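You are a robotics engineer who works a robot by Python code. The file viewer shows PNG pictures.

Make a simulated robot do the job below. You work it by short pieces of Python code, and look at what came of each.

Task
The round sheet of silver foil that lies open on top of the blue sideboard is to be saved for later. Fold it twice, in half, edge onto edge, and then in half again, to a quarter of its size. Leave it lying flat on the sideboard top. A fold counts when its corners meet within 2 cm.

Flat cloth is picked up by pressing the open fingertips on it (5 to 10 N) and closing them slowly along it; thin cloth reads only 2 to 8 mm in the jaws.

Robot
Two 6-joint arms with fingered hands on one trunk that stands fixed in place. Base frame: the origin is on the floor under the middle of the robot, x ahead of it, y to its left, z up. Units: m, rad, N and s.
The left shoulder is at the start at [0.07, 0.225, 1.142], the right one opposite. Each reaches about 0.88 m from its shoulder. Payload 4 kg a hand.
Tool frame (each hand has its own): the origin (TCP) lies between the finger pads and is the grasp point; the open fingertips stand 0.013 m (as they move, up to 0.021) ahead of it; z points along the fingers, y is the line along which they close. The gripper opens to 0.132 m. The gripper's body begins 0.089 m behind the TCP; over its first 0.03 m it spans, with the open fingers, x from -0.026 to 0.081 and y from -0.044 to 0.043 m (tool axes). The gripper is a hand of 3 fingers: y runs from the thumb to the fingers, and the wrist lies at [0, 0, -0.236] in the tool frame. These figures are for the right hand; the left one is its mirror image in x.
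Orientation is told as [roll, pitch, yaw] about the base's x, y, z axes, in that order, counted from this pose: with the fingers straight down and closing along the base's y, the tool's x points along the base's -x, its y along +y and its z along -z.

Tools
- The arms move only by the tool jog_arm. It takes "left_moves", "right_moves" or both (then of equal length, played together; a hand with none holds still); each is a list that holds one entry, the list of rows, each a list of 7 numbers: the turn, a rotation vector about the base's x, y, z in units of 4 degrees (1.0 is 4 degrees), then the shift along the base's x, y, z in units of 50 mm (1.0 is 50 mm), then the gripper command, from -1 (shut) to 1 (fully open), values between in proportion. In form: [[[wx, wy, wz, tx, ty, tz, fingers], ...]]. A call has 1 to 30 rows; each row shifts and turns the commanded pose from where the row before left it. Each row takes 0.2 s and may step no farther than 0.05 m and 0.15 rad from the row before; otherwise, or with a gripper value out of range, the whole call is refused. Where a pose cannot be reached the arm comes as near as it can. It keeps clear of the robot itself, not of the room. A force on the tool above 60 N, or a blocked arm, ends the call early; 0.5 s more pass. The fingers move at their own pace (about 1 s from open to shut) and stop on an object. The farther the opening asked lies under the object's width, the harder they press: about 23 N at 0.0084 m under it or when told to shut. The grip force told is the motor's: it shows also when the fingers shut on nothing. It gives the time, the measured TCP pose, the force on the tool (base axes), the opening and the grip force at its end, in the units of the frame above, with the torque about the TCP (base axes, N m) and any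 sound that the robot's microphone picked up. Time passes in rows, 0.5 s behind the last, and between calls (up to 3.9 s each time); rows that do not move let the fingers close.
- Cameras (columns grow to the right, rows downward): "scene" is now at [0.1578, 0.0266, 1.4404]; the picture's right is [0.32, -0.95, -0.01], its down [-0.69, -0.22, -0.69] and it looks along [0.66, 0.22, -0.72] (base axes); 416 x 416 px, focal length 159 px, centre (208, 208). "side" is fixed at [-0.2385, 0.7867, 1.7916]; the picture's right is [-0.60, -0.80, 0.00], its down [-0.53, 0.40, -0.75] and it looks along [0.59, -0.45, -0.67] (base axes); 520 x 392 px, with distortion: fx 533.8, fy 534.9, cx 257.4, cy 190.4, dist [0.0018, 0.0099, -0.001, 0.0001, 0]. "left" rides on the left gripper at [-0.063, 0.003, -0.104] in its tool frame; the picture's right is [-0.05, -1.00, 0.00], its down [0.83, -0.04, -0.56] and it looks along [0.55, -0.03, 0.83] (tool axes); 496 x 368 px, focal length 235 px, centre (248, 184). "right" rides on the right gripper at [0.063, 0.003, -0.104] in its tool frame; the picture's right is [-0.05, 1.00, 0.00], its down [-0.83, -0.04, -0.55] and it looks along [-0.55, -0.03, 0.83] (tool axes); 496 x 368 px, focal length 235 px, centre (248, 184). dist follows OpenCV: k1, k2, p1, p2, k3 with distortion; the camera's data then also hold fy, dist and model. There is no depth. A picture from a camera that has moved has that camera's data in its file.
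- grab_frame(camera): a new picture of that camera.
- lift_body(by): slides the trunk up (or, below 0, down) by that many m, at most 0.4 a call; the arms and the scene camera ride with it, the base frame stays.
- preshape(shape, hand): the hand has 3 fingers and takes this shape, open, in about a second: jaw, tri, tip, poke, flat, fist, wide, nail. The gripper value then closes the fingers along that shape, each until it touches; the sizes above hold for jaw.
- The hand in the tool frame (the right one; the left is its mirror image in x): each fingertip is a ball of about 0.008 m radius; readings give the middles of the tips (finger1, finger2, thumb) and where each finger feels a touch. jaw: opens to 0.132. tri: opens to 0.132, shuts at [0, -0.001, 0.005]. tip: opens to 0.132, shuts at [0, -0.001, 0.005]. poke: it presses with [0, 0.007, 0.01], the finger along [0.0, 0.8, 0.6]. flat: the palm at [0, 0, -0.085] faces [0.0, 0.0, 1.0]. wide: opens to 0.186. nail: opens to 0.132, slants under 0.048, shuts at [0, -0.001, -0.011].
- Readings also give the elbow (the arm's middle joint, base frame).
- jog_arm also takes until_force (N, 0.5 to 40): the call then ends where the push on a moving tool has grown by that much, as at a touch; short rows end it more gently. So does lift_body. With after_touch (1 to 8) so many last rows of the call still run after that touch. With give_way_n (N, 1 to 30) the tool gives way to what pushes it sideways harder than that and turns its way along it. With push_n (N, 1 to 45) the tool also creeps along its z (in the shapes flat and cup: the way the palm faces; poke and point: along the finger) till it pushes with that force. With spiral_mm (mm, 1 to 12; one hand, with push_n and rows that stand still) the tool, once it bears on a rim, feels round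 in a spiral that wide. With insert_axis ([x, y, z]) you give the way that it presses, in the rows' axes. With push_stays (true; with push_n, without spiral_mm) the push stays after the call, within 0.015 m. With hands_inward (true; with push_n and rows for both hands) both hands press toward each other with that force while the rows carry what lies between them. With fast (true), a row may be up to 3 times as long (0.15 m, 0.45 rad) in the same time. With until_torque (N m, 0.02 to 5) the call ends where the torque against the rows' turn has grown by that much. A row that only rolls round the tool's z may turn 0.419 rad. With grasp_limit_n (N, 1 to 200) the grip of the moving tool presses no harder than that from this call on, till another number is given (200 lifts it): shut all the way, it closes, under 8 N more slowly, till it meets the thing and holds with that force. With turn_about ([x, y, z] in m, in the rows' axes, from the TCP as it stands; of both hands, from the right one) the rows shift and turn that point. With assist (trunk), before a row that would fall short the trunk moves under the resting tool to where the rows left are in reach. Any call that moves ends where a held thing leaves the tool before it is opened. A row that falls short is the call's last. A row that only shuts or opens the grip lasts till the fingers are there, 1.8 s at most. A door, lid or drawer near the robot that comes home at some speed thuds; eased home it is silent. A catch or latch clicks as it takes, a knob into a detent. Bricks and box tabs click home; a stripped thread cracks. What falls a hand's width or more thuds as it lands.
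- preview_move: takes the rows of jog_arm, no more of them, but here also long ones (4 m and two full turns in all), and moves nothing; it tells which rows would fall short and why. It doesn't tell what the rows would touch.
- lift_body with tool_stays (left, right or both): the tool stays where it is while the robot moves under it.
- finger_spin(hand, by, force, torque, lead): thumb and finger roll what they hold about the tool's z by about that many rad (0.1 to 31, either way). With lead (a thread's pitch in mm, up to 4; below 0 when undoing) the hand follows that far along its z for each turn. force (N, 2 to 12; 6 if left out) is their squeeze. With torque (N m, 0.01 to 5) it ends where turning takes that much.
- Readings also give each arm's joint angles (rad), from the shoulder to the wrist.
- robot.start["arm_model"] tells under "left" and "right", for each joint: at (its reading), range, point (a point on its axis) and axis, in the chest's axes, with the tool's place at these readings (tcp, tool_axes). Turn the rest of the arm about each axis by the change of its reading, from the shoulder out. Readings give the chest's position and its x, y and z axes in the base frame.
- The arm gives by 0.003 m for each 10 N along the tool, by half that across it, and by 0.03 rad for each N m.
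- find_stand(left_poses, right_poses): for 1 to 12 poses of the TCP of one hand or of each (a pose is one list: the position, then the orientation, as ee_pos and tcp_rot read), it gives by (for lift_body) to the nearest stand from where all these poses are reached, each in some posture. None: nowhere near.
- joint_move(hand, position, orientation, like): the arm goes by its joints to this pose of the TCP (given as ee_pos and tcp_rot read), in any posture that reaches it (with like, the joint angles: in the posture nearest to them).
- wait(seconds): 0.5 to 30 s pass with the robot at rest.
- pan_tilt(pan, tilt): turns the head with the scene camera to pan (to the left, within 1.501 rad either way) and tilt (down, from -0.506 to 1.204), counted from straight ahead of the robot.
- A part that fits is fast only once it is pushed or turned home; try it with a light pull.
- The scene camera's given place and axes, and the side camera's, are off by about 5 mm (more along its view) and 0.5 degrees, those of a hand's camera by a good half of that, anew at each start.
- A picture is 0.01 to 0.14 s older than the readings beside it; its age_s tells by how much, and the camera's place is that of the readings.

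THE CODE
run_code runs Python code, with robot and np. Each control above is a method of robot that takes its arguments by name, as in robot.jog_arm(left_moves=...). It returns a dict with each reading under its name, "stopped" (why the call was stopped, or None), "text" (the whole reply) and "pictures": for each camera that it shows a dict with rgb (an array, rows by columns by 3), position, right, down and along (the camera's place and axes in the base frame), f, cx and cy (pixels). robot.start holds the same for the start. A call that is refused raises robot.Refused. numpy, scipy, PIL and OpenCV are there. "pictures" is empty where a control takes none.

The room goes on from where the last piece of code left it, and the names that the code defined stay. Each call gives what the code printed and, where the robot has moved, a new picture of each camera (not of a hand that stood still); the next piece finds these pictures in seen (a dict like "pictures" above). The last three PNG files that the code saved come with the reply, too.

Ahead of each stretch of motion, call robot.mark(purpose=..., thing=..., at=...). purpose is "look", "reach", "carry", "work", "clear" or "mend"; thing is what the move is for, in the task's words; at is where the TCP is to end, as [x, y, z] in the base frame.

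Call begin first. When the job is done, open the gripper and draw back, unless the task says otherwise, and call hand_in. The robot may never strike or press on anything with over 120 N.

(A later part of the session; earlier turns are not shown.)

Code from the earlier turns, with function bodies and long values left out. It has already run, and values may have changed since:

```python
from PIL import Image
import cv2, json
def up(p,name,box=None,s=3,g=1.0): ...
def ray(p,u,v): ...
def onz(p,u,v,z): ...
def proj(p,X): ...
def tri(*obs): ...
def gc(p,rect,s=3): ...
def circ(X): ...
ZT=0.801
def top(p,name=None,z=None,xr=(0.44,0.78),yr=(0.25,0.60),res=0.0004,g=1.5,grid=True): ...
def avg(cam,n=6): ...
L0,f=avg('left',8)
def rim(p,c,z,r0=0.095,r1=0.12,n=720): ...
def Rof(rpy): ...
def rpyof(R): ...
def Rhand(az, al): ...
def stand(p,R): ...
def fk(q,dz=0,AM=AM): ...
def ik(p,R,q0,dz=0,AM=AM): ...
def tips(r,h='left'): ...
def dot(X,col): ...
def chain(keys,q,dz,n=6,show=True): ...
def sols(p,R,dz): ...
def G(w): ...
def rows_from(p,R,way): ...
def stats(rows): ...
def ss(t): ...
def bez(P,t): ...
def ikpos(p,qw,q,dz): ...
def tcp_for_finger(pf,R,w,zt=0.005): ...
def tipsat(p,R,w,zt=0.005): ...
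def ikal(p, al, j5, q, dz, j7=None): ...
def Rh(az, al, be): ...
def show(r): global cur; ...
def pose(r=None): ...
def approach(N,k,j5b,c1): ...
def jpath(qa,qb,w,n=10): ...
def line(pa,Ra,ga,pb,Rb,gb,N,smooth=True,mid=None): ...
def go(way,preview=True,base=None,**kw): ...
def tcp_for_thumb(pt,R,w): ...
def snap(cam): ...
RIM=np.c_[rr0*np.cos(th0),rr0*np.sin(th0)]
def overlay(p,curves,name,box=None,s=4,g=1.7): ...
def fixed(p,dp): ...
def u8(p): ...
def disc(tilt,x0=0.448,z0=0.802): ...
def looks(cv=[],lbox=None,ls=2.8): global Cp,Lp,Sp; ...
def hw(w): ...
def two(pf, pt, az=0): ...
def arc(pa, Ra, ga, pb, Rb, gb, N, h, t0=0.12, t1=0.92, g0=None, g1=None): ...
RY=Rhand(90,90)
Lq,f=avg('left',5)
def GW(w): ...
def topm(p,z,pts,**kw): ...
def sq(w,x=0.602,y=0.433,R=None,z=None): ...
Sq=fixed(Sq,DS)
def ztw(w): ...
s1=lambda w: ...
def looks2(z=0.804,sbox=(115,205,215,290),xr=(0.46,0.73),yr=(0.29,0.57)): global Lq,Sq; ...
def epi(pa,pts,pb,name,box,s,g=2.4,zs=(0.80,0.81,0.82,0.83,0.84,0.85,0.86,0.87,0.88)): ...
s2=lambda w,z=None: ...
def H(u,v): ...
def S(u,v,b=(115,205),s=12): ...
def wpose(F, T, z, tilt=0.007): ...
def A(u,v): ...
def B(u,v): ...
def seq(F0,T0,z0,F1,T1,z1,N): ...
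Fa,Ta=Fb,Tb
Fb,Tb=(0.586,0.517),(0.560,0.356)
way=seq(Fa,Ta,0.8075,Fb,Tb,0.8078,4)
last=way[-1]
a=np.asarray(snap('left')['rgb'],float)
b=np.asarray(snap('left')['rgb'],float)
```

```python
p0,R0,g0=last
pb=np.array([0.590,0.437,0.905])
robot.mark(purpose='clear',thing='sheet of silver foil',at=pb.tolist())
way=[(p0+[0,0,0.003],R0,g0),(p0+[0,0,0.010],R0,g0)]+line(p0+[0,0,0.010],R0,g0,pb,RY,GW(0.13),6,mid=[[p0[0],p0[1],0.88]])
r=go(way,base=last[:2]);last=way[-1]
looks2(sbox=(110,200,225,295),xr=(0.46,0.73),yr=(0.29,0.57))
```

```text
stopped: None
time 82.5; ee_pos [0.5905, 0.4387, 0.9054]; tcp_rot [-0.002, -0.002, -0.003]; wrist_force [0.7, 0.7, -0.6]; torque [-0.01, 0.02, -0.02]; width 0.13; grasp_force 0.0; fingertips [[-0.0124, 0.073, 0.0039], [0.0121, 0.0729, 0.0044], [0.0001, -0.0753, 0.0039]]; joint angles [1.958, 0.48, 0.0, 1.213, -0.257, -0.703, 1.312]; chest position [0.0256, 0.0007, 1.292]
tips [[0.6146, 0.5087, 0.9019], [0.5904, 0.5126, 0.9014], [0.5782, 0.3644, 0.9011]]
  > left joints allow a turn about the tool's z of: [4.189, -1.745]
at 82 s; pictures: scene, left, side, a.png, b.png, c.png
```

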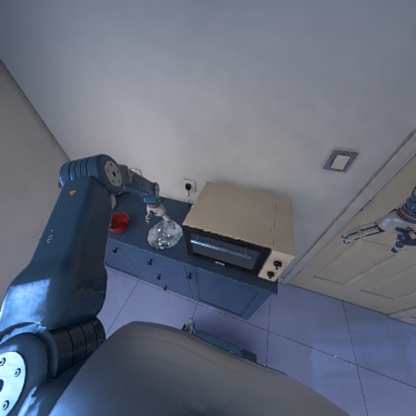

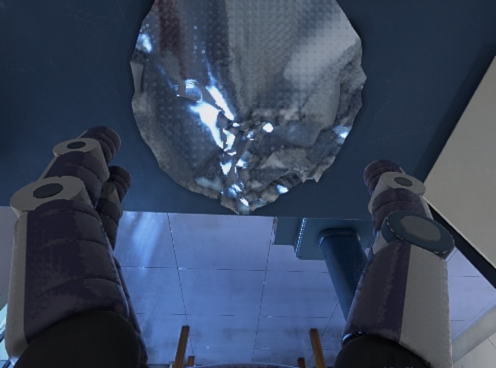

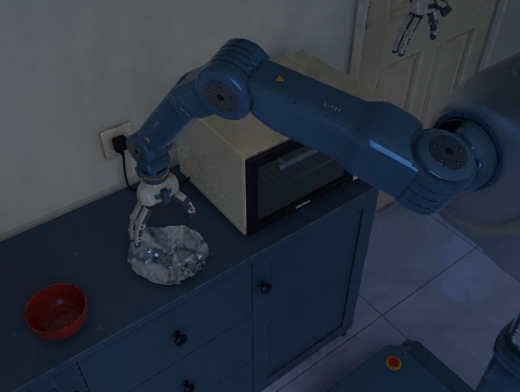

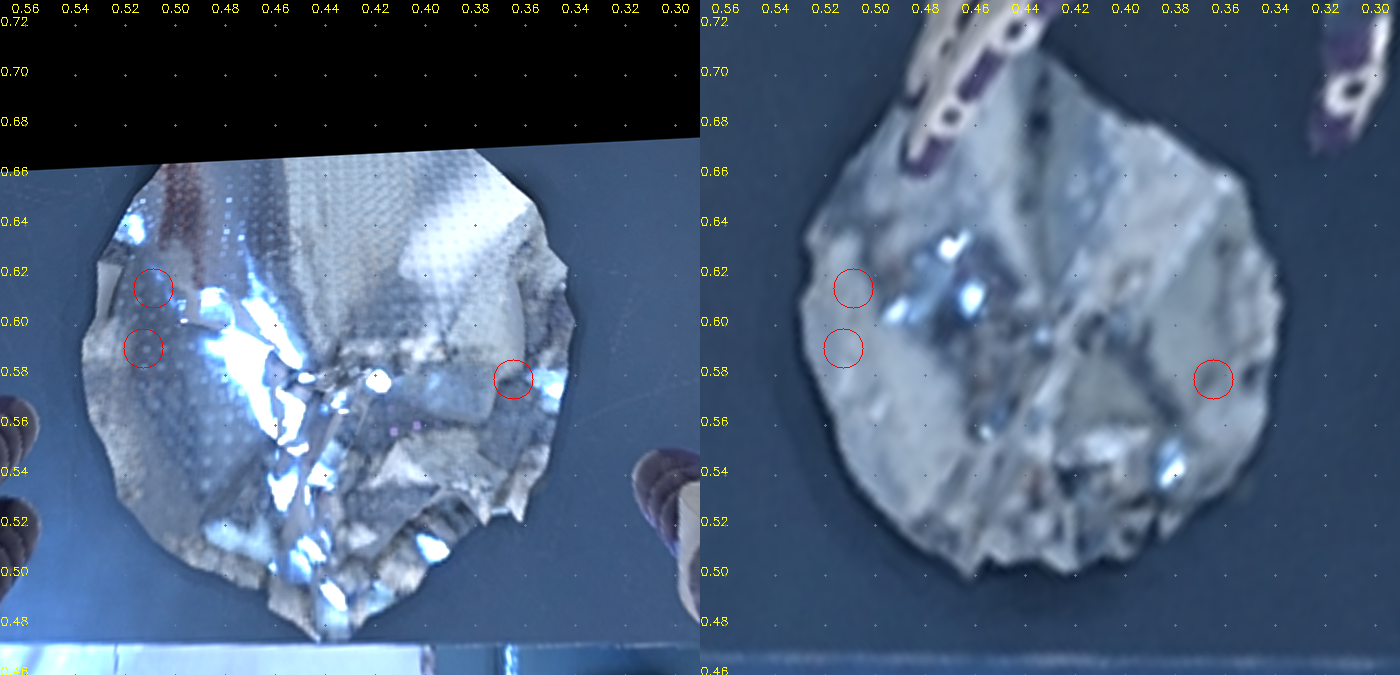

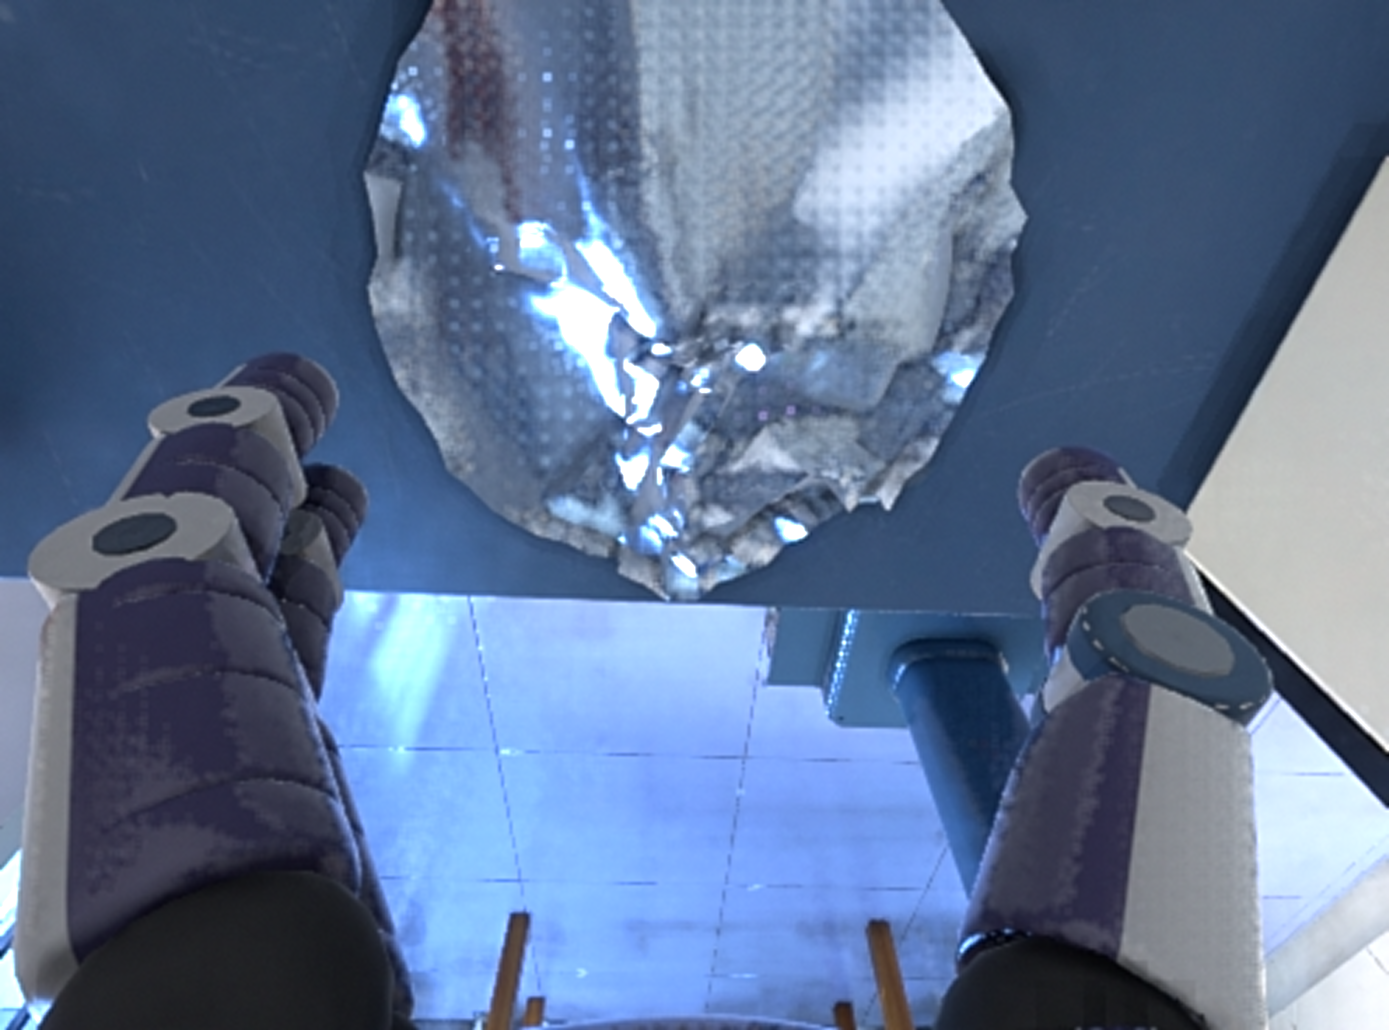

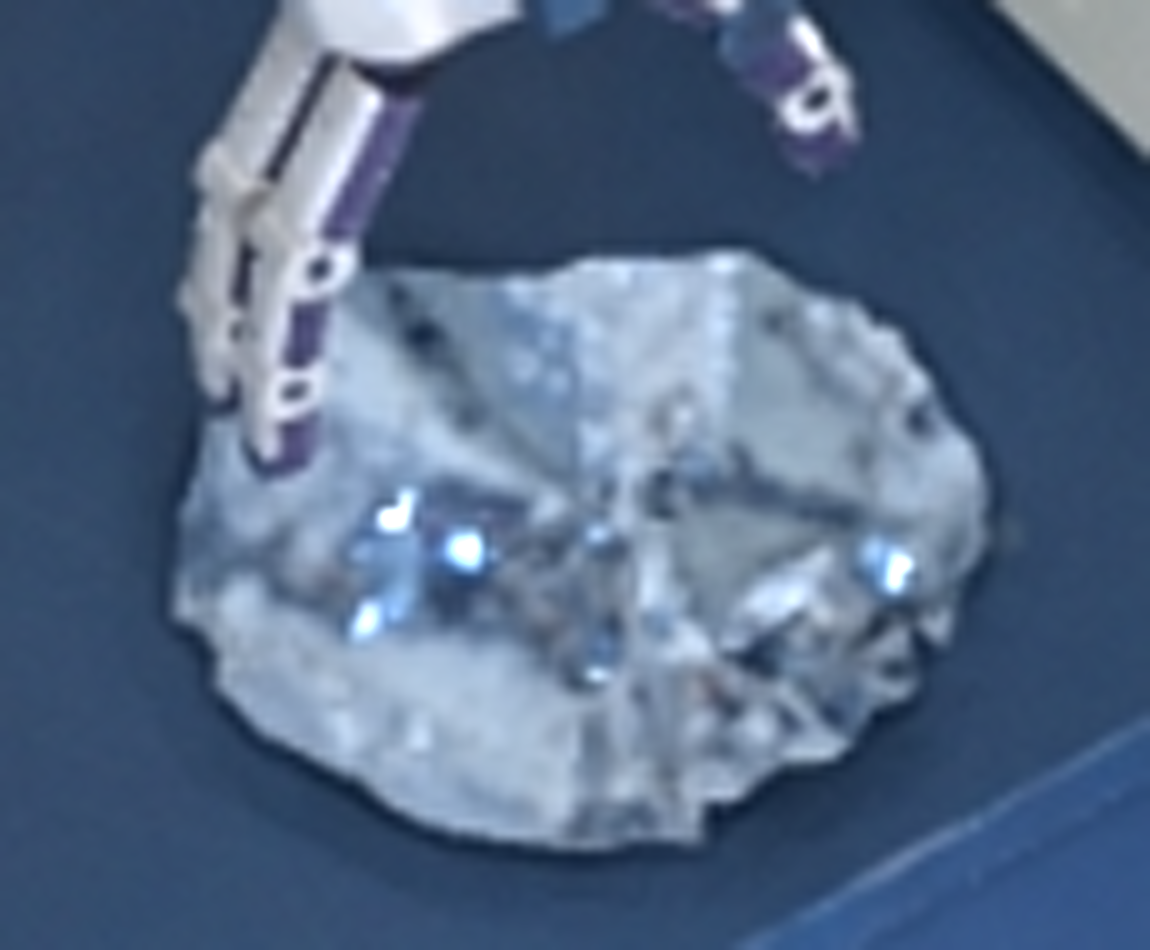

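```python
R0=np.diag([-1.,1,-1]);print(np.round(tips(cur),4))
SB=(110,200,225,295)
def Hh(u,v,L=None): return (L or Lq,(u+.5)/2.8-.5,(v+.5)/2.8-.5)
def Ss(u,v,b=SB,s=10): return (Sq,(u+.5)/s+b[0]-.5,(v+.5)/s+b[1]-.5)
zs=(0.80,0.81,0.82,0.83,0.84,0.85,0.86)
pts=[(365,172),(368,290),(445,465),(617,572),(680,600),(888,510)]
epi(Lq,[Hh(*p)[1:] for p in pts],Sq,'a.png',np.array(SB),10,zs=zs)
pts=[(432,3),(945,3),(1012,115),(1027,217),(690,330),(525,530)]
epi(Lq,[Hh(*p)[1:] for p in pts],Sq,'b.png',np.array(SB),10,zs=zs)
print(ZT)
```

```text
[[0.6031 0.5117 0.9014]
 [0.5786 0.5116 0.9008]
 [0.5902 0.3634 0.9017]]
0.801
at 82 s; pictures: a.png, b.png
```

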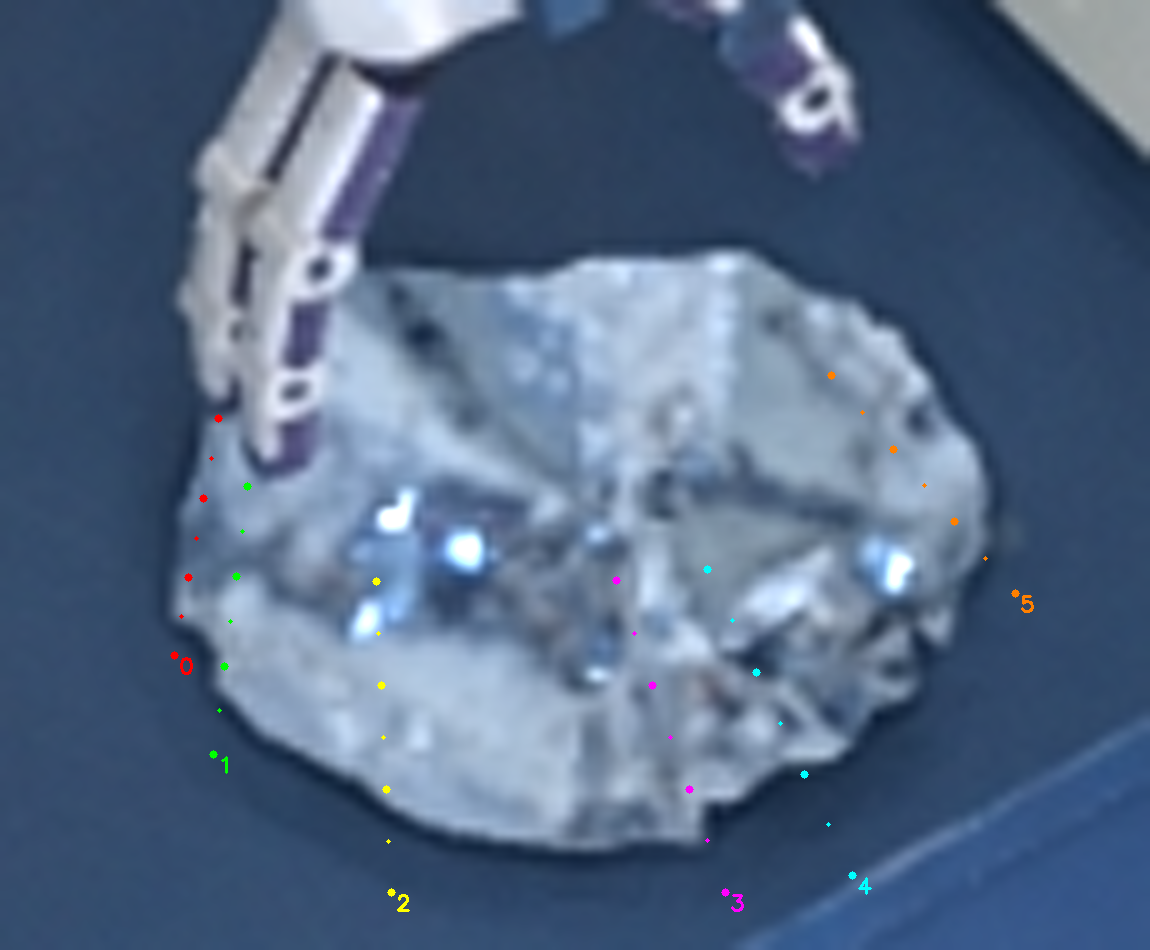

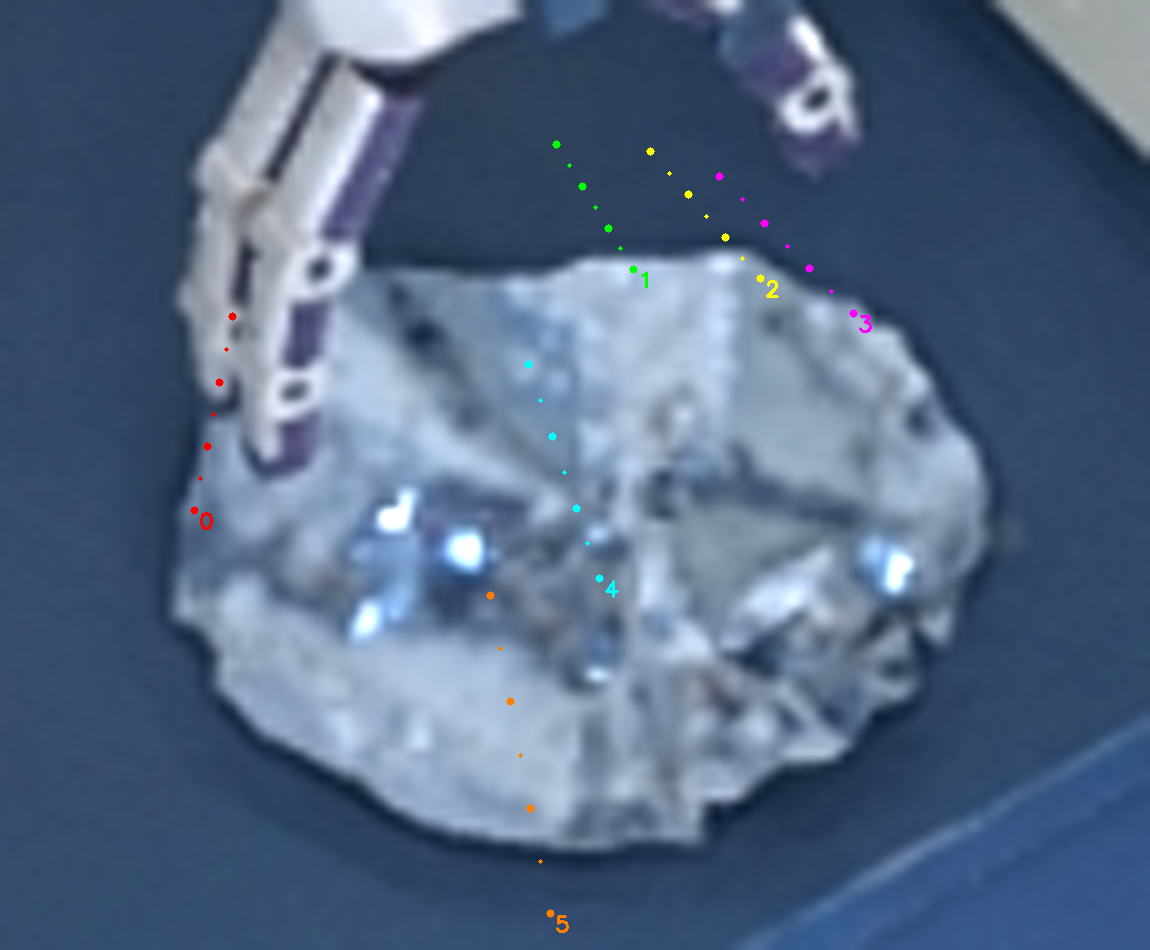

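```python
print(np.array(RIM).shape,np.round(np.array(RIM)[:3],3),cur['right_ee_pos'],cur['right_tcp_rot'])
C00=np.array([0.604,0.423])
def rimat(c,rot,sc=1.0):
    a=np.radians(rot);M=np.array([[np.cos(a),-np.sin(a)],[np.sin(a),np.cos(a)]])
    return (np.array(RIM)[:,:2]-C00)@M.T*sc+c
def tv(pic,z,curves=[],xr=(0.46,0.73),yr=(0.30,0.57),res=0.00025,g=1.8):
    im=top(pic,z=z,xr=xr,yr=yr,res=res,g=g)
    for P,col in curves:
        for q in np.atleast_2d(P): cv2.circle(im,(int((yr[1]-q[1])/res),int((xr[1]-q[0])/res)),2,col,-1)
    return im
cv_=[(rimat([0.585,0.438],3),(255,0,0)),([[0.585,0.438]],(0,255,0))]
Image.fromarray(tv(Lq,0.812,cv_)).save('a.png')
Image.fromarray(tv(Sq,0.812,cv_,g=2.3)).save('b.png')
```

```text
(64, 2) [[0.105 0.   ]
 [0.104 0.01 ]
 [0.104 0.021]] [0.6265, -0.4218, 1.0881] [0.006, -0.004, 0.013]
at 82 s; pictures: a.png, b.png
```

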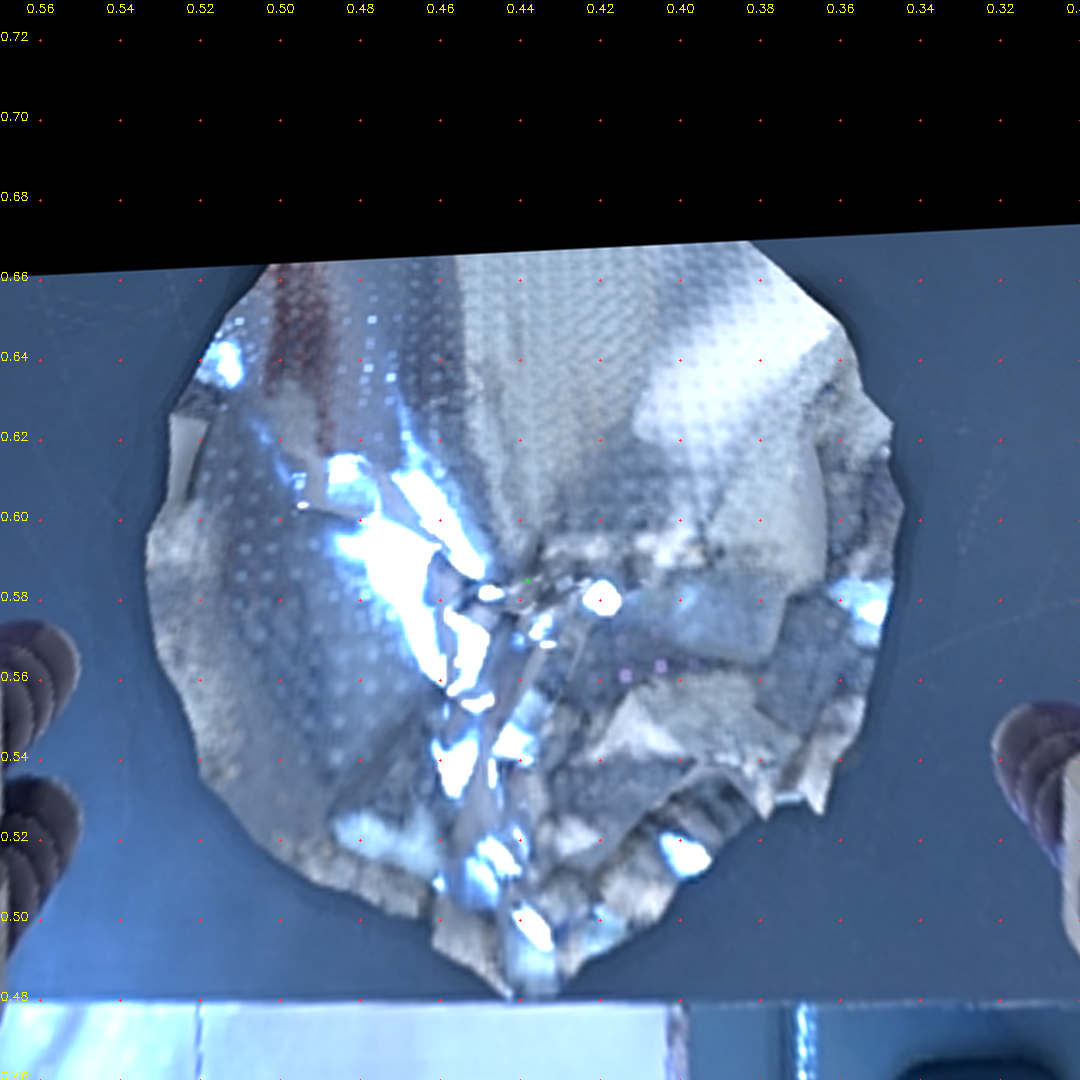

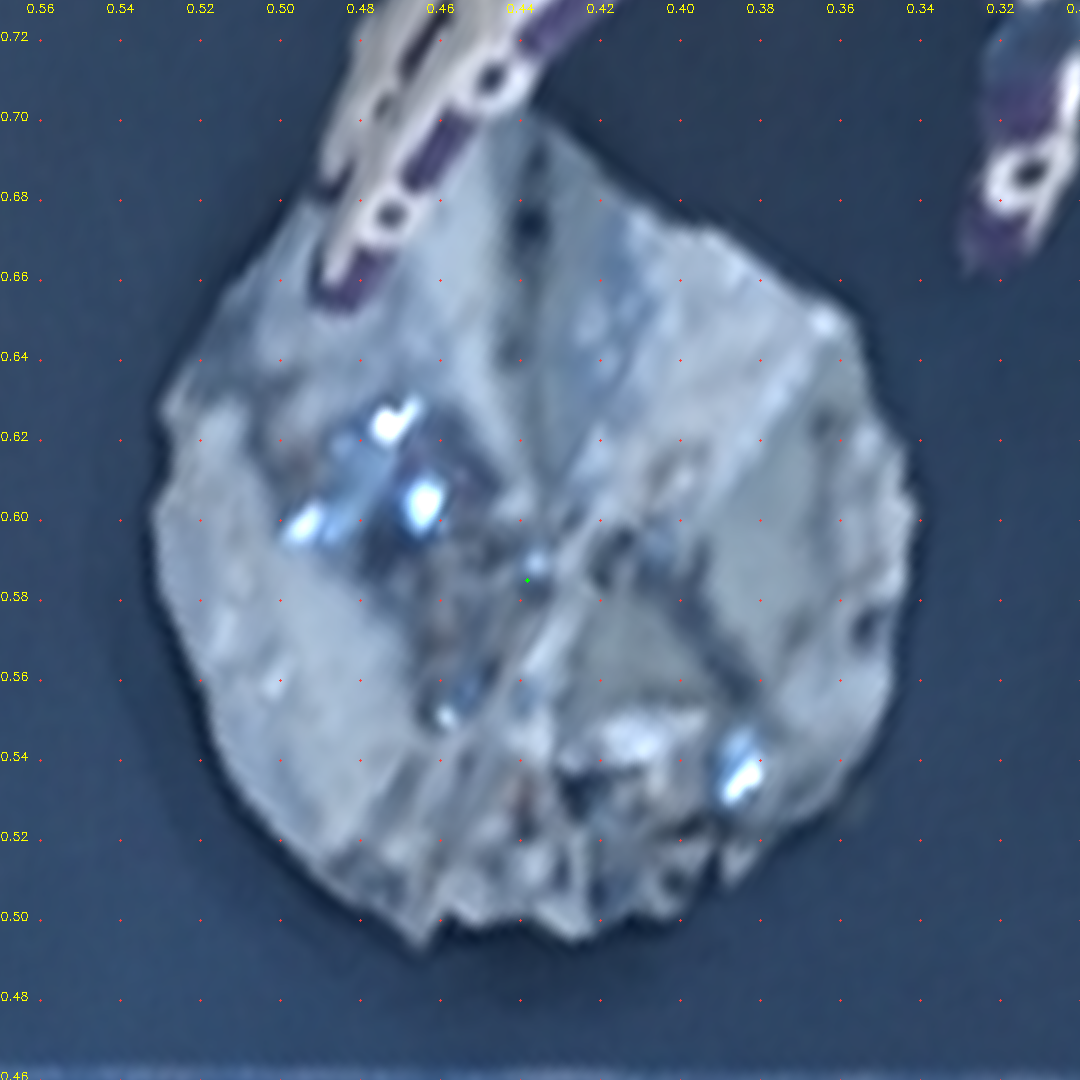

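```python
U=np.array([0,0,1.])
def Rfold(az,be,ph):
    # az: heading of the crease; be: lean of the hand back along the crease; ph: rise of the thumb as seen from the fingers
    a,b,f=np.radians([az,be,ph]);c=np.array([np.cos(a),np.sin(a),0]);l=np.cross(U,c)
    y=l*np.cos(f)-U*np.sin(f);z=np.sin(b)*c+np.cos(b)*(-U*np.cos(f)-l*np.sin(f))
    return np.c_[np.cross(y,z),y,z]
def f2(w): return np.array([0.012,w/2+0.0075,ztw(w)+0.0004])
def f1(w): return np.array([-0.012,w/2+0.0075,ztw(w)+0.0004])
def th(w): return np.array([0,-w/2-0.0095,ztw(w)-0.0006])
def pinpose(P,az,be,ph,w):
    R=Rfold(az,be,ph);return np.array(P)-R@f2(w),R,GW(w)
keys=[(58,-5,0.11),(58,0,0.07),(55,10,0.05),(50,25,0.03),(42,40,0.014)]
for dz in (0.149,0.05,-0.05,-0.12):
  for az in (-25,0,20):
    a=np.radians(az);P=np.array([0.585-0.03*np.cos(a),0.44-0.03*np.sin(a),0.808])
    for q0 in ([1.7,0.45,0,1.3,-0.2,-0.6,1.3],[1.86,0.6,0,1.9,-0.3,0.6,1.3]):
        q=np.array(q0);out=[]
        for be,ph,w in keys:
            p,R,g=pinpose(P,az,be,ph,w);q,e=ik(p,R,q,dz);out.append((q.copy(),e))
        print(dz,az,' '.join(str(np.round(out[i][0][[0,1,3,4,5,6]],2)) for i in (0,2,4)),round(max(o[1] for o in out),4))
```

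```text
0.149 -25 [ 1.58  0.77  1.57 -1.14  1.02  1.46] [ 1.61  0.83  1.38 -1.53  0.93  2.03] [ 1.37  0.74  0.81 -1.95  1.28  3.  ] 0.0187
0.149 -25 [ 1.58  0.77  1.57 -1.14  1.02  1.46] [ 1.61  0.83  1.38 -1.53  0.93  2.03] [ 1.37  0.74  0.81 -1.95  1.28  3.  ] 0.0187
0.149 0 [ 1.59  0.49  1.74 -0.4   1.18  1.39] [ 1.67  0.71  1.67 -0.78  0.97  1.7 ] [ 1.57  0.8   1.25 -1.63  0.97  2.84] 0.0
0.149 0 [ 1.59  0.49  1.74 -0.4   1.18  1.39] [ 1.67  0.71  1.67 -0.78  0.97  1.7 ] [ 1.57  0.8   1.25 -1.63  0.97  2.84] 0.0
0.149 20 [1.59 0.22 1.71 0.17 1.16 1.5 ] [ 1.66  0.47  1.76 -0.21  1.09  1.72] [ 1.66  0.78  1.54 -1.09  0.89  2.53] 0.0
0.149 20 [1.59 0.22 1.71 0.17 1.16 1.5 ] [ 1.66  0.47  1.76 -0.21  1.09  1.72] [ 1.66  0.78  1.54 -1.09  0.89  2.53] 0.0
0.05 -25 [ 2.12  1.22  1.86 -1.37  0.53  1.26] [ 2.16  1.2   1.66 -2.06  0.5   2.21] [ 1.77  0.91  1.13 -2.24  1.14  3.  ] 0.0294
0.05 -25 [ 2.12  1.22  1.86 -1.37  0.53  1.26] [ 2.16  1.2   1.66 -2.06  0.5   2.21] [ 1.77  0.91  1.13 -2.24  1.14  3.  ] 0.0294
0.05 0 [ 1.96  0.74  2.03 -0.45  1.05  1.11] [ 2.14  1.09  1.94 -0.77  0.63  1.29] [ 2.08  1.1   1.54 -2.11  0.63  3.  ] 0.0003
0.05 0 [ 1.96  0.74  2.03 -0.45  1.05  1.11] [ 2.14  1.09  1.94 -0.77  0.63  1.29] [ 2.08  1.1   1.54 -2.11  0.63  3.  ] 0.0003
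0.05 20 [1.91 0.31 2.   0.15 1.16 1.38] [ 2.02  0.69  2.03 -0.21  1.    1.43] [ 2.17  1.17  1.81 -1.22  0.45  2.27] 0.0
0.05 20 [1.91 0.31 2.   0.15 1.16 1.38] [ 2.02  0.69  2.03 -0.21  1.    1.43] [ 2.17  1.17  1.81 -1.22  0.45  2.27] 0.0
-0.05 -25 [ 2.63  1.57  1.95  0.8   0.08 -1.1 ] [ 2.75  1.57  1.71 -0.63 -0.44  0.58] [ 2.22  1.05  1.25  0.4  -1.08  0.3 ] 0.045
-0.05 -25 [ 2.63  1.57  1.95  0.8   0.08 -1.1 ] [ 2.75  1.57  1.71 -0.63 -0.44  0.58] [ 2.22  1.05  1.25  0.4  -1.08  0.3 ] 0.045
-0.05 0 [ 2.48  1.24  2.24 -0.15  0.76  0.37] [ 2.72  1.57  2.08  0.38  0.46 -0.19] [ 2.77  1.57  1.65  2.57  0.53 -1.97] 0.0343
-0.05 0 [ 2.48  1.24  2.24 -0.15  0.76  0.37] [ 2.72  1.57  2.08  0.38  0.46 -0.19] [ 2.77  1.57  1.65  2.57  0.53 -1.97] 0.0343
-0.05 20 [2.26 0.43 2.21 0.21 1.07 1.17] [2.47 1.03 2.22 0.04 0.85 0.87] [ 2.74  1.57  1.9   1.11  0.24 -0.31] 0.032
-0.05 20 [2.26 0.43 2.21 0.21 1.07 1.17] [2.47 1.03 2.22 0.04 0.85 0.87] [ 2.74  1.57  1.9   1.11  0.24 -0.31] 0.032
-0.12 -25 [ 2.91  1.57  1.99  1.39  0.39 -1.57] [ 2.97  1.55  1.7   2.27  0.63 -2.23] [ 2.79  1.37  1.45  2.86  1.02 -2.33] 0.0708
-0.12 -25 [ 2.91  1.57  1.99  1.39  0.39 -1.57] [ 2.97  1.55  1.7   2.27  0.63 -2.23] [ 2.79  1.37  1.45  2.86  1.02 -2.33] 0.0708
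-0.12 0 [ 2.87  1.57  2.32  0.36  0.85 -0.33] [ 2.97  1.56  2.13  0.79  0.65 -0.5 ] [ 2.97  1.55  1.64  2.39  0.7  -1.7 ] 0.0524
-0.12 0 [ 2.87  1.57  2.32  0.36  0.85 -0.33] [ 2.97  1.56  2.13  0.79  0.65 -0.5 ] [ 2.97  1.55  1.64  2.39  0.7  -1.7 ] 0.0524
-0.12 20 [2.51 0.52 2.3  0.33 0.97 0.96] [2.86 1.37 2.29 0.43 0.9  0.21] [ 2.97  1.54  1.92  1.38  0.47 -0.48] 0.0513
-0.12 20 [2.51 0.52 2.3  0.33 0.97 0.96] [2.86 1.37 2.29 0.43 0.9  0.21] [ 2.97  1.54  1.92  1.38  0.47 -0.48] 0.0513
at 82 s; pictures: none, as the robot has not moved
```

```python
def rimat(c,rot,sc=1.0):
    a=np.radians(rot);M=np.array([[np.cos(a),-np.sin(a)],[np.sin(a),np.cos(a)]])
    return np.array(RIM)@M.T*sc+c
rr=rimat([0.587,0.44],3)
cv_=[(rr,(255,0,0)),(rr[8::16],(0,255,0)),(rr[::16],(255,255,0)),([[0.587,0.44]],(0,255,0))]
im=tv(Lq,0.812,cv_);Image.fromarray(im).save('a.png')
print(np.round(np.linalg.norm(RIM,axis=1)*1000).astype(int))
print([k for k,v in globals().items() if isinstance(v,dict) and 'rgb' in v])
t=top(Lq,z=0.81,xr=(0.60,0.664),yr=(0.37,0.434),res=0.00025,g=1.0,grid=False).astype(float).mean(2)
t=t-cv2.GaussianBlur(t,(0,0),8);t*=np.outer(np.hanning(t.shape[0]),np.hanning(t.shape[1]))
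Fm=np.abs(np.fft.fftshift(np.fft.fft2(t,(2048,2048))))
from scipy.ndimage import maximum_filter
pk=np.argwhere((Fm==maximum_filter(Fm,25))&(Fm>0.3*Fm.max()))
for i,j in pk:
    kx,ky=-(i-1024),-(j-1024)
    if kx>=0: print(round(2048*0.25/np.hypot(kx,ky),2),'mm',round(np.degrees(np.arctan2(ky,kx)),1),int(Fm[i,j]))
```

```text
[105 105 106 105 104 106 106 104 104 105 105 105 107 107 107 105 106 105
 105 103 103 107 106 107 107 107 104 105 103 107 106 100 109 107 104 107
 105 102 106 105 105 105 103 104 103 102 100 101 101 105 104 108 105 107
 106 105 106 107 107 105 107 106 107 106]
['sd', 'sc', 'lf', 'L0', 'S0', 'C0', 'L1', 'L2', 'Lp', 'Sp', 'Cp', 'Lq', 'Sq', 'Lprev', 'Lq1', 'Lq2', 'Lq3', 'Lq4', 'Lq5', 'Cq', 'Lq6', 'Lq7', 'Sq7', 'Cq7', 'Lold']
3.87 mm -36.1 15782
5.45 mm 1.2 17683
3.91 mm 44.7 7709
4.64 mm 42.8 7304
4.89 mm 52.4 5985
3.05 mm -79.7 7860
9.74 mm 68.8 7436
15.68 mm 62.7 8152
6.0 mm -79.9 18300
at 82 s; pictures: a.png
```

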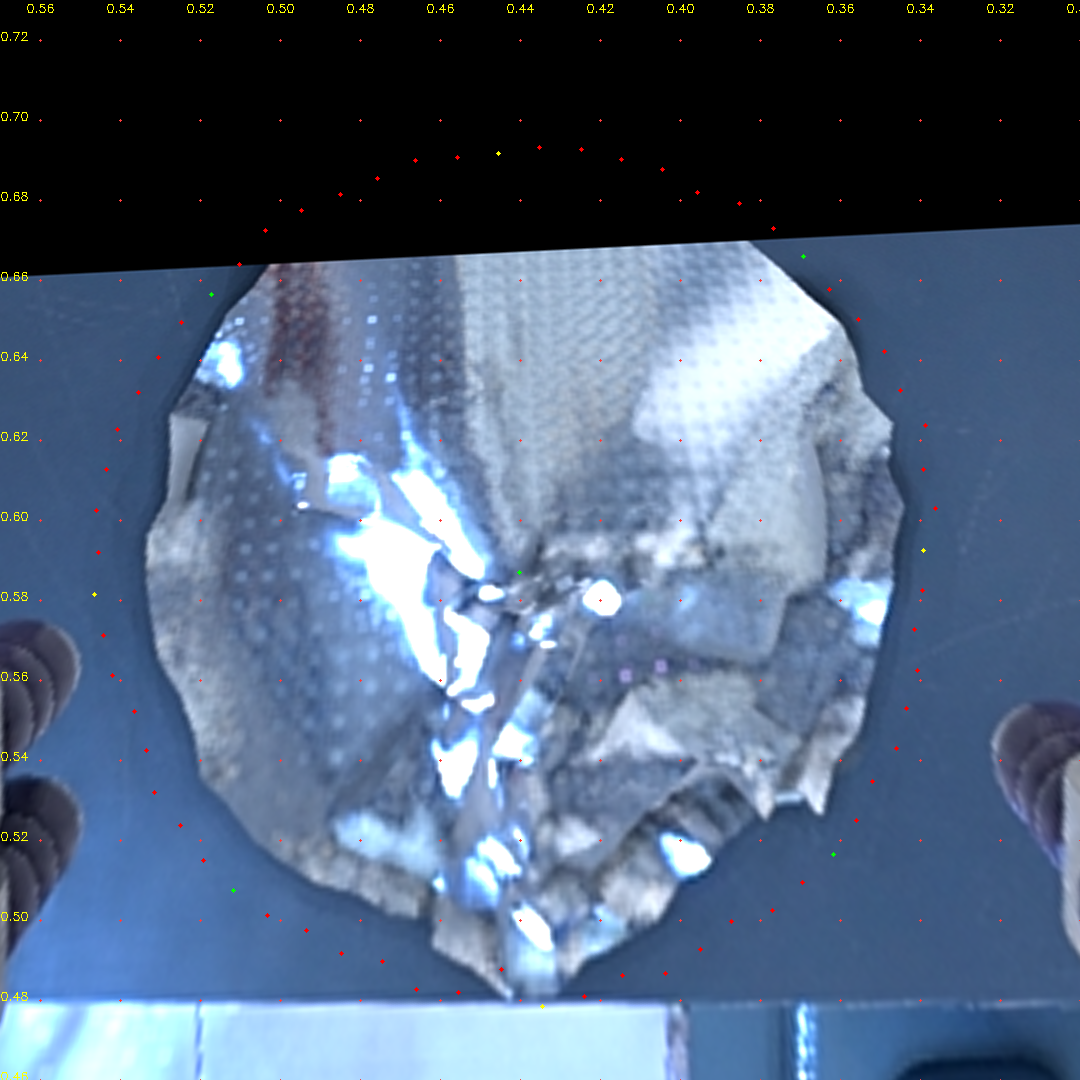

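```python
xl=0.592;yl=0.439
def ypose(s,z,x=xl,y=yl,yaw=1.0,tilt=0.004):
    d=np.array([-np.sin(np.radians(yaw)),np.cos(np.radians(yaw))])*s/2
    return wpose(np.array([x,y])+d,np.array([x,y])-d,z,tilt)
robot.mark(purpose='mend',thing='sheet of silver foil',at=[xl,yl,0.815])
pa,Ra,ga=last;pb,Rb,gb=ypose(0.036,0.832)
way=line(pa,Ra,ga,pb,Rb,gb,6)
way+=[ypose(0.036,z) for z in (0.826,0.820,0.816)]+[ypose(0.038,0.8135),ypose(0.042,0.8125)]
way+=[ypose(s,0.812) for s in np.linspace(0.05,0.14,11)]
r=go(way,base=last[:2]);last=way[-1]
looks2(sbox=SB)
```

```text
stopped: None
time 90.0; ee_pos [0.5917, 0.4401, 0.8158]; tcp_rot [0.002, 0.004, 0.014]; wrist_force [0.8, -1.5, -0.3]; torque [0.02, 0.0, 0.0]; width 0.1245; grasp_force 0.1; fingertips [[-0.0117, 0.0709, 0.0053], [0.0121, 0.0706, 0.0058], [-0.0008, -0.0714, 0.0041]]; joint angles [1.674, 0.422, 0.0, 0.986, -0.061, -0.663, 1.211]; chest position [0.0257, 0.0006, 1.292]
tips [[0.6024, 0.5112, 0.8106], [0.5786, 0.5105, 0.8102], [0.5935, 0.3687, 0.8116]]
  > left joints allow a turn about the tool's z of: [4.189, -1.745]
at 90 s; pictures: scene, left, side, a.png, b.png, c.png
```

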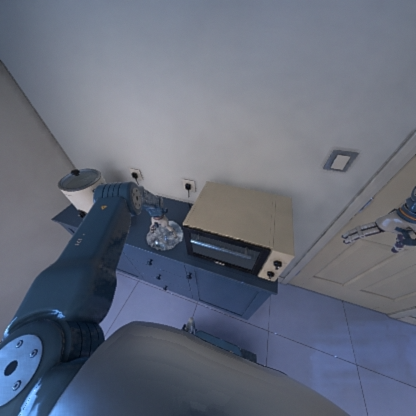

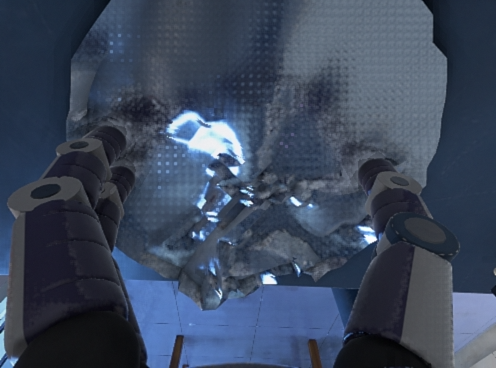

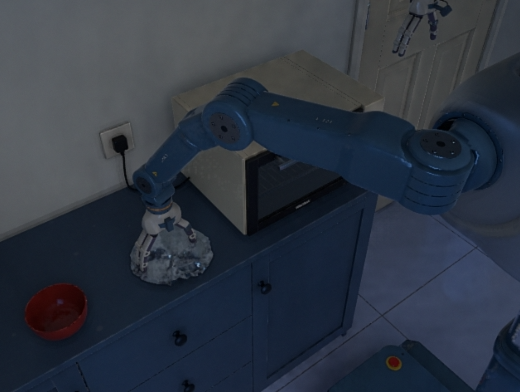

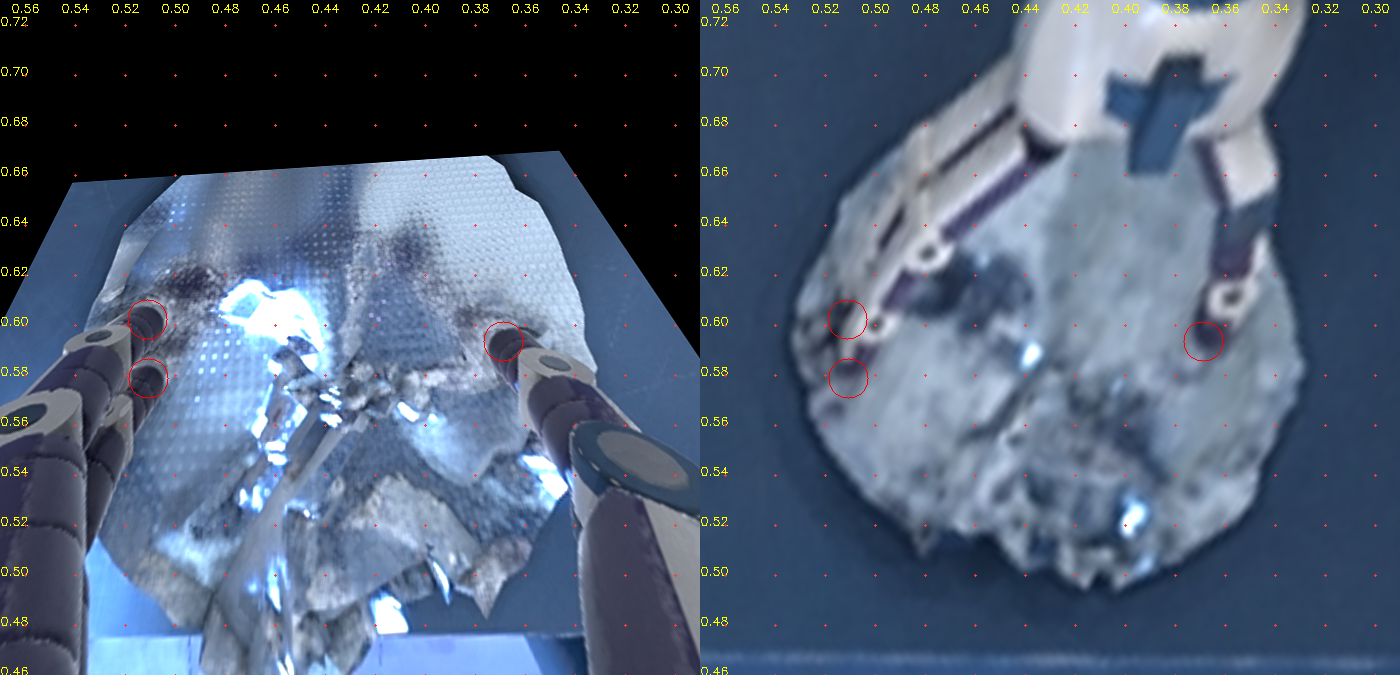

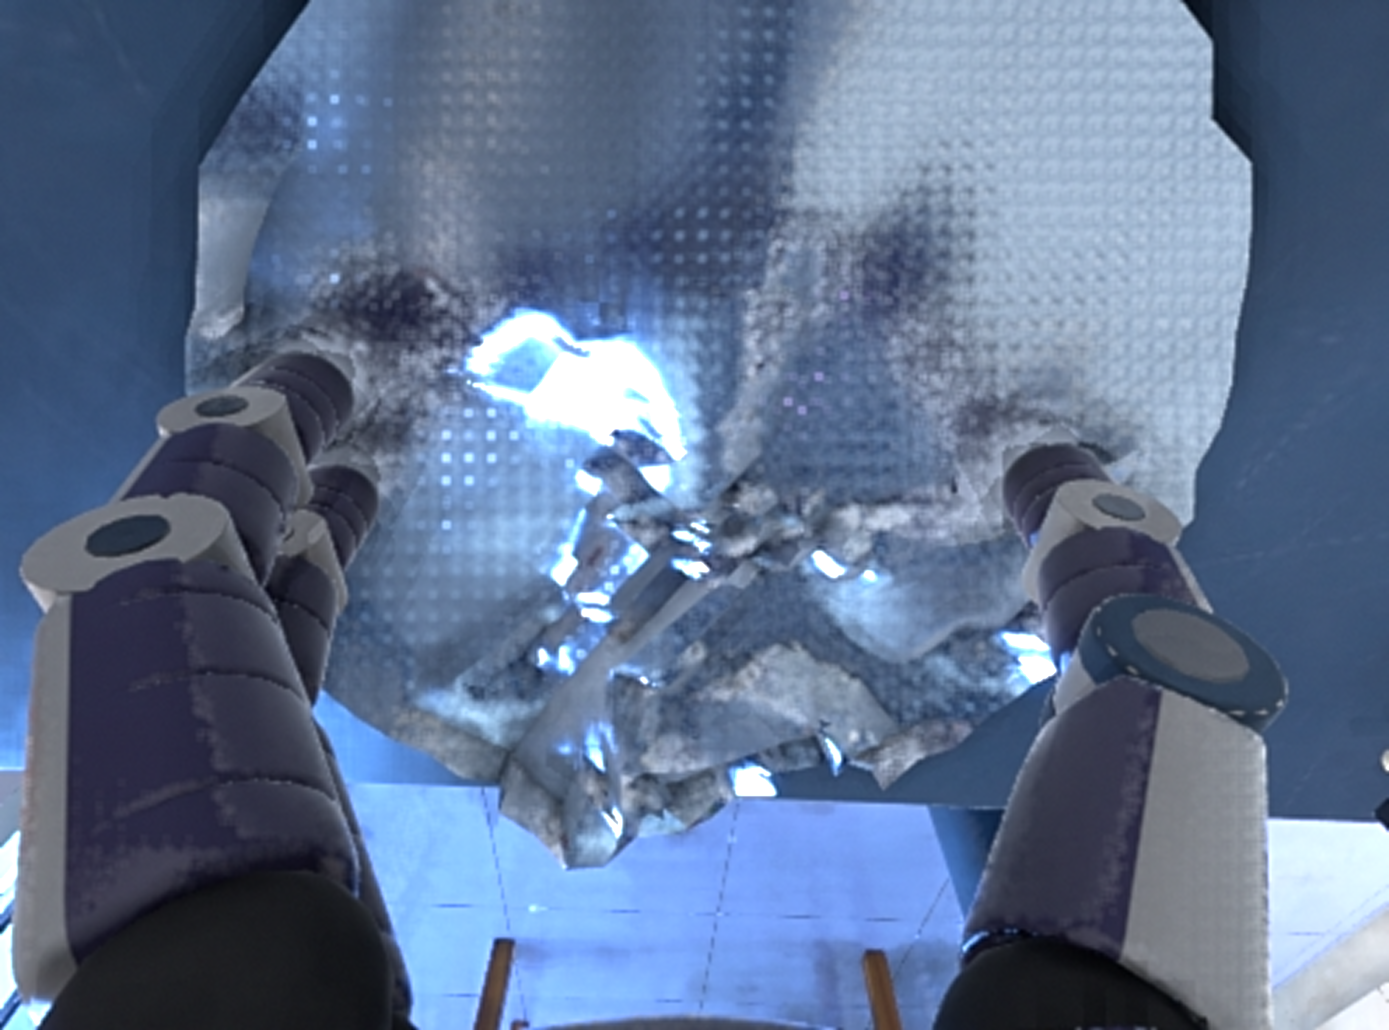

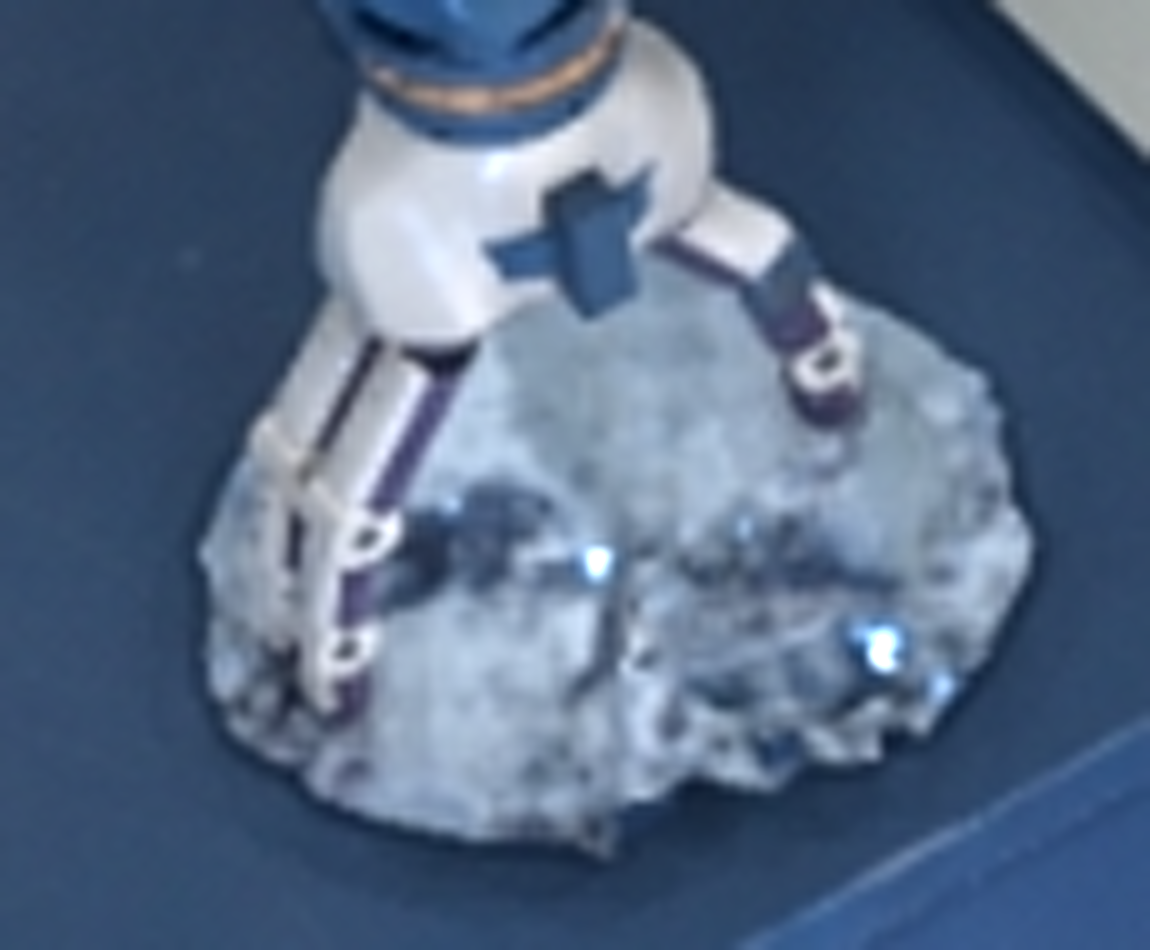

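```python
def texo(pic,z,xr,yr):
    t=top(pic,z=z,xr=xr,yr=yr,res=0.00025,g=1.0,grid=False).astype(float).mean(2)
    t=t-cv2.GaussianBlur(t,(0,0),8);t*=np.outer(np.hanning(t.shape[0]),np.hanning(t.shape[1]))
    Fm=np.abs(np.fft.fftshift(np.fft.fft2(t,(2048,2048))));out=[]
    for i,j in np.argwhere((Fm==maximum_filter(Fm,25))&(Fm>0.25*Fm.max())):
        kx,ky=-(i-1024),-(j-1024);L=2048*0.25/max(np.hypot(kx,ky),1)
        if kx>=0 and 4.5<L<7: out.append((round(L,2),round(np.degrees(np.arctan2(ky,kx)),1),int(Fm[i,j])))
    return out
for nm in ('L0','Lprev','Lq1'):
    p_=globals()[nm];print(nm,np.round(p_['position'],3))
print('orig',texo(L0,0.804,(0.56,0.64),(0.38,0.46)))
print('far right',texo(Lq,0.805,(0.61,0.66),(0.36,0.41)))
print('far left',texo(Lq,0.805,(0.615,0.66),(0.44,0.49)))
print('near left',texo(Lq,0.81,(0.545,0.595),(0.46,0.50)))
rr=rimat([0.580,0.433],-7)
cv_=[(rr,(255,0,0)),(rr[8::16],(0,255,0)),(rr[::16],(255,255,0)),([[0.580,0.433]],(0,255,0))]
Image.fromarray(tv(Lq,0.806,cv_)).save('a.png');Image.fromarray(tv(Sq,0.806,cv_,g=2.3)).save('b.png')
pts=[(575,868),(503,800),(885,785),(410,750),(745,795),(700,540)]
epi(Lq,[Hh(*p)[1:] for p in pts],Sq,'c.png',np.array(SB),10,zs=zs)
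```

```text
L0 [0.69  0.425 1.086]
Lprev [0.424 0.345 0.97 ]
Lq1 [0.551 0.359 0.92 ]
orig [(np.float64(4.83), np.float64(2.2), 7028), (np.float64(5.08), np.float64(30.4), 4990), (np.float64(6.76), np.float64(-43.4), 19773), (np.float64(6.96), np.float64(47.2), 16284), (np.float64(6.14), np.float64(-84.5), 5236), (np.float64(4.92), np.float64(-87.8), 12271)]
far right []
far left []
near left [(np.float64(5.87), np.float64(3.9), 12585), (np.float64(6.32), np.float64(-25.6), 3523), (np.float64(5.4), np.float64(-55.3), 3884), (np.float64(4.93), np.float64(-66.1), 4016), (np.float64(4.68), np.float64(84.8), 13938)]
at 90 s; pictures: a.png, b.png, c.png
```

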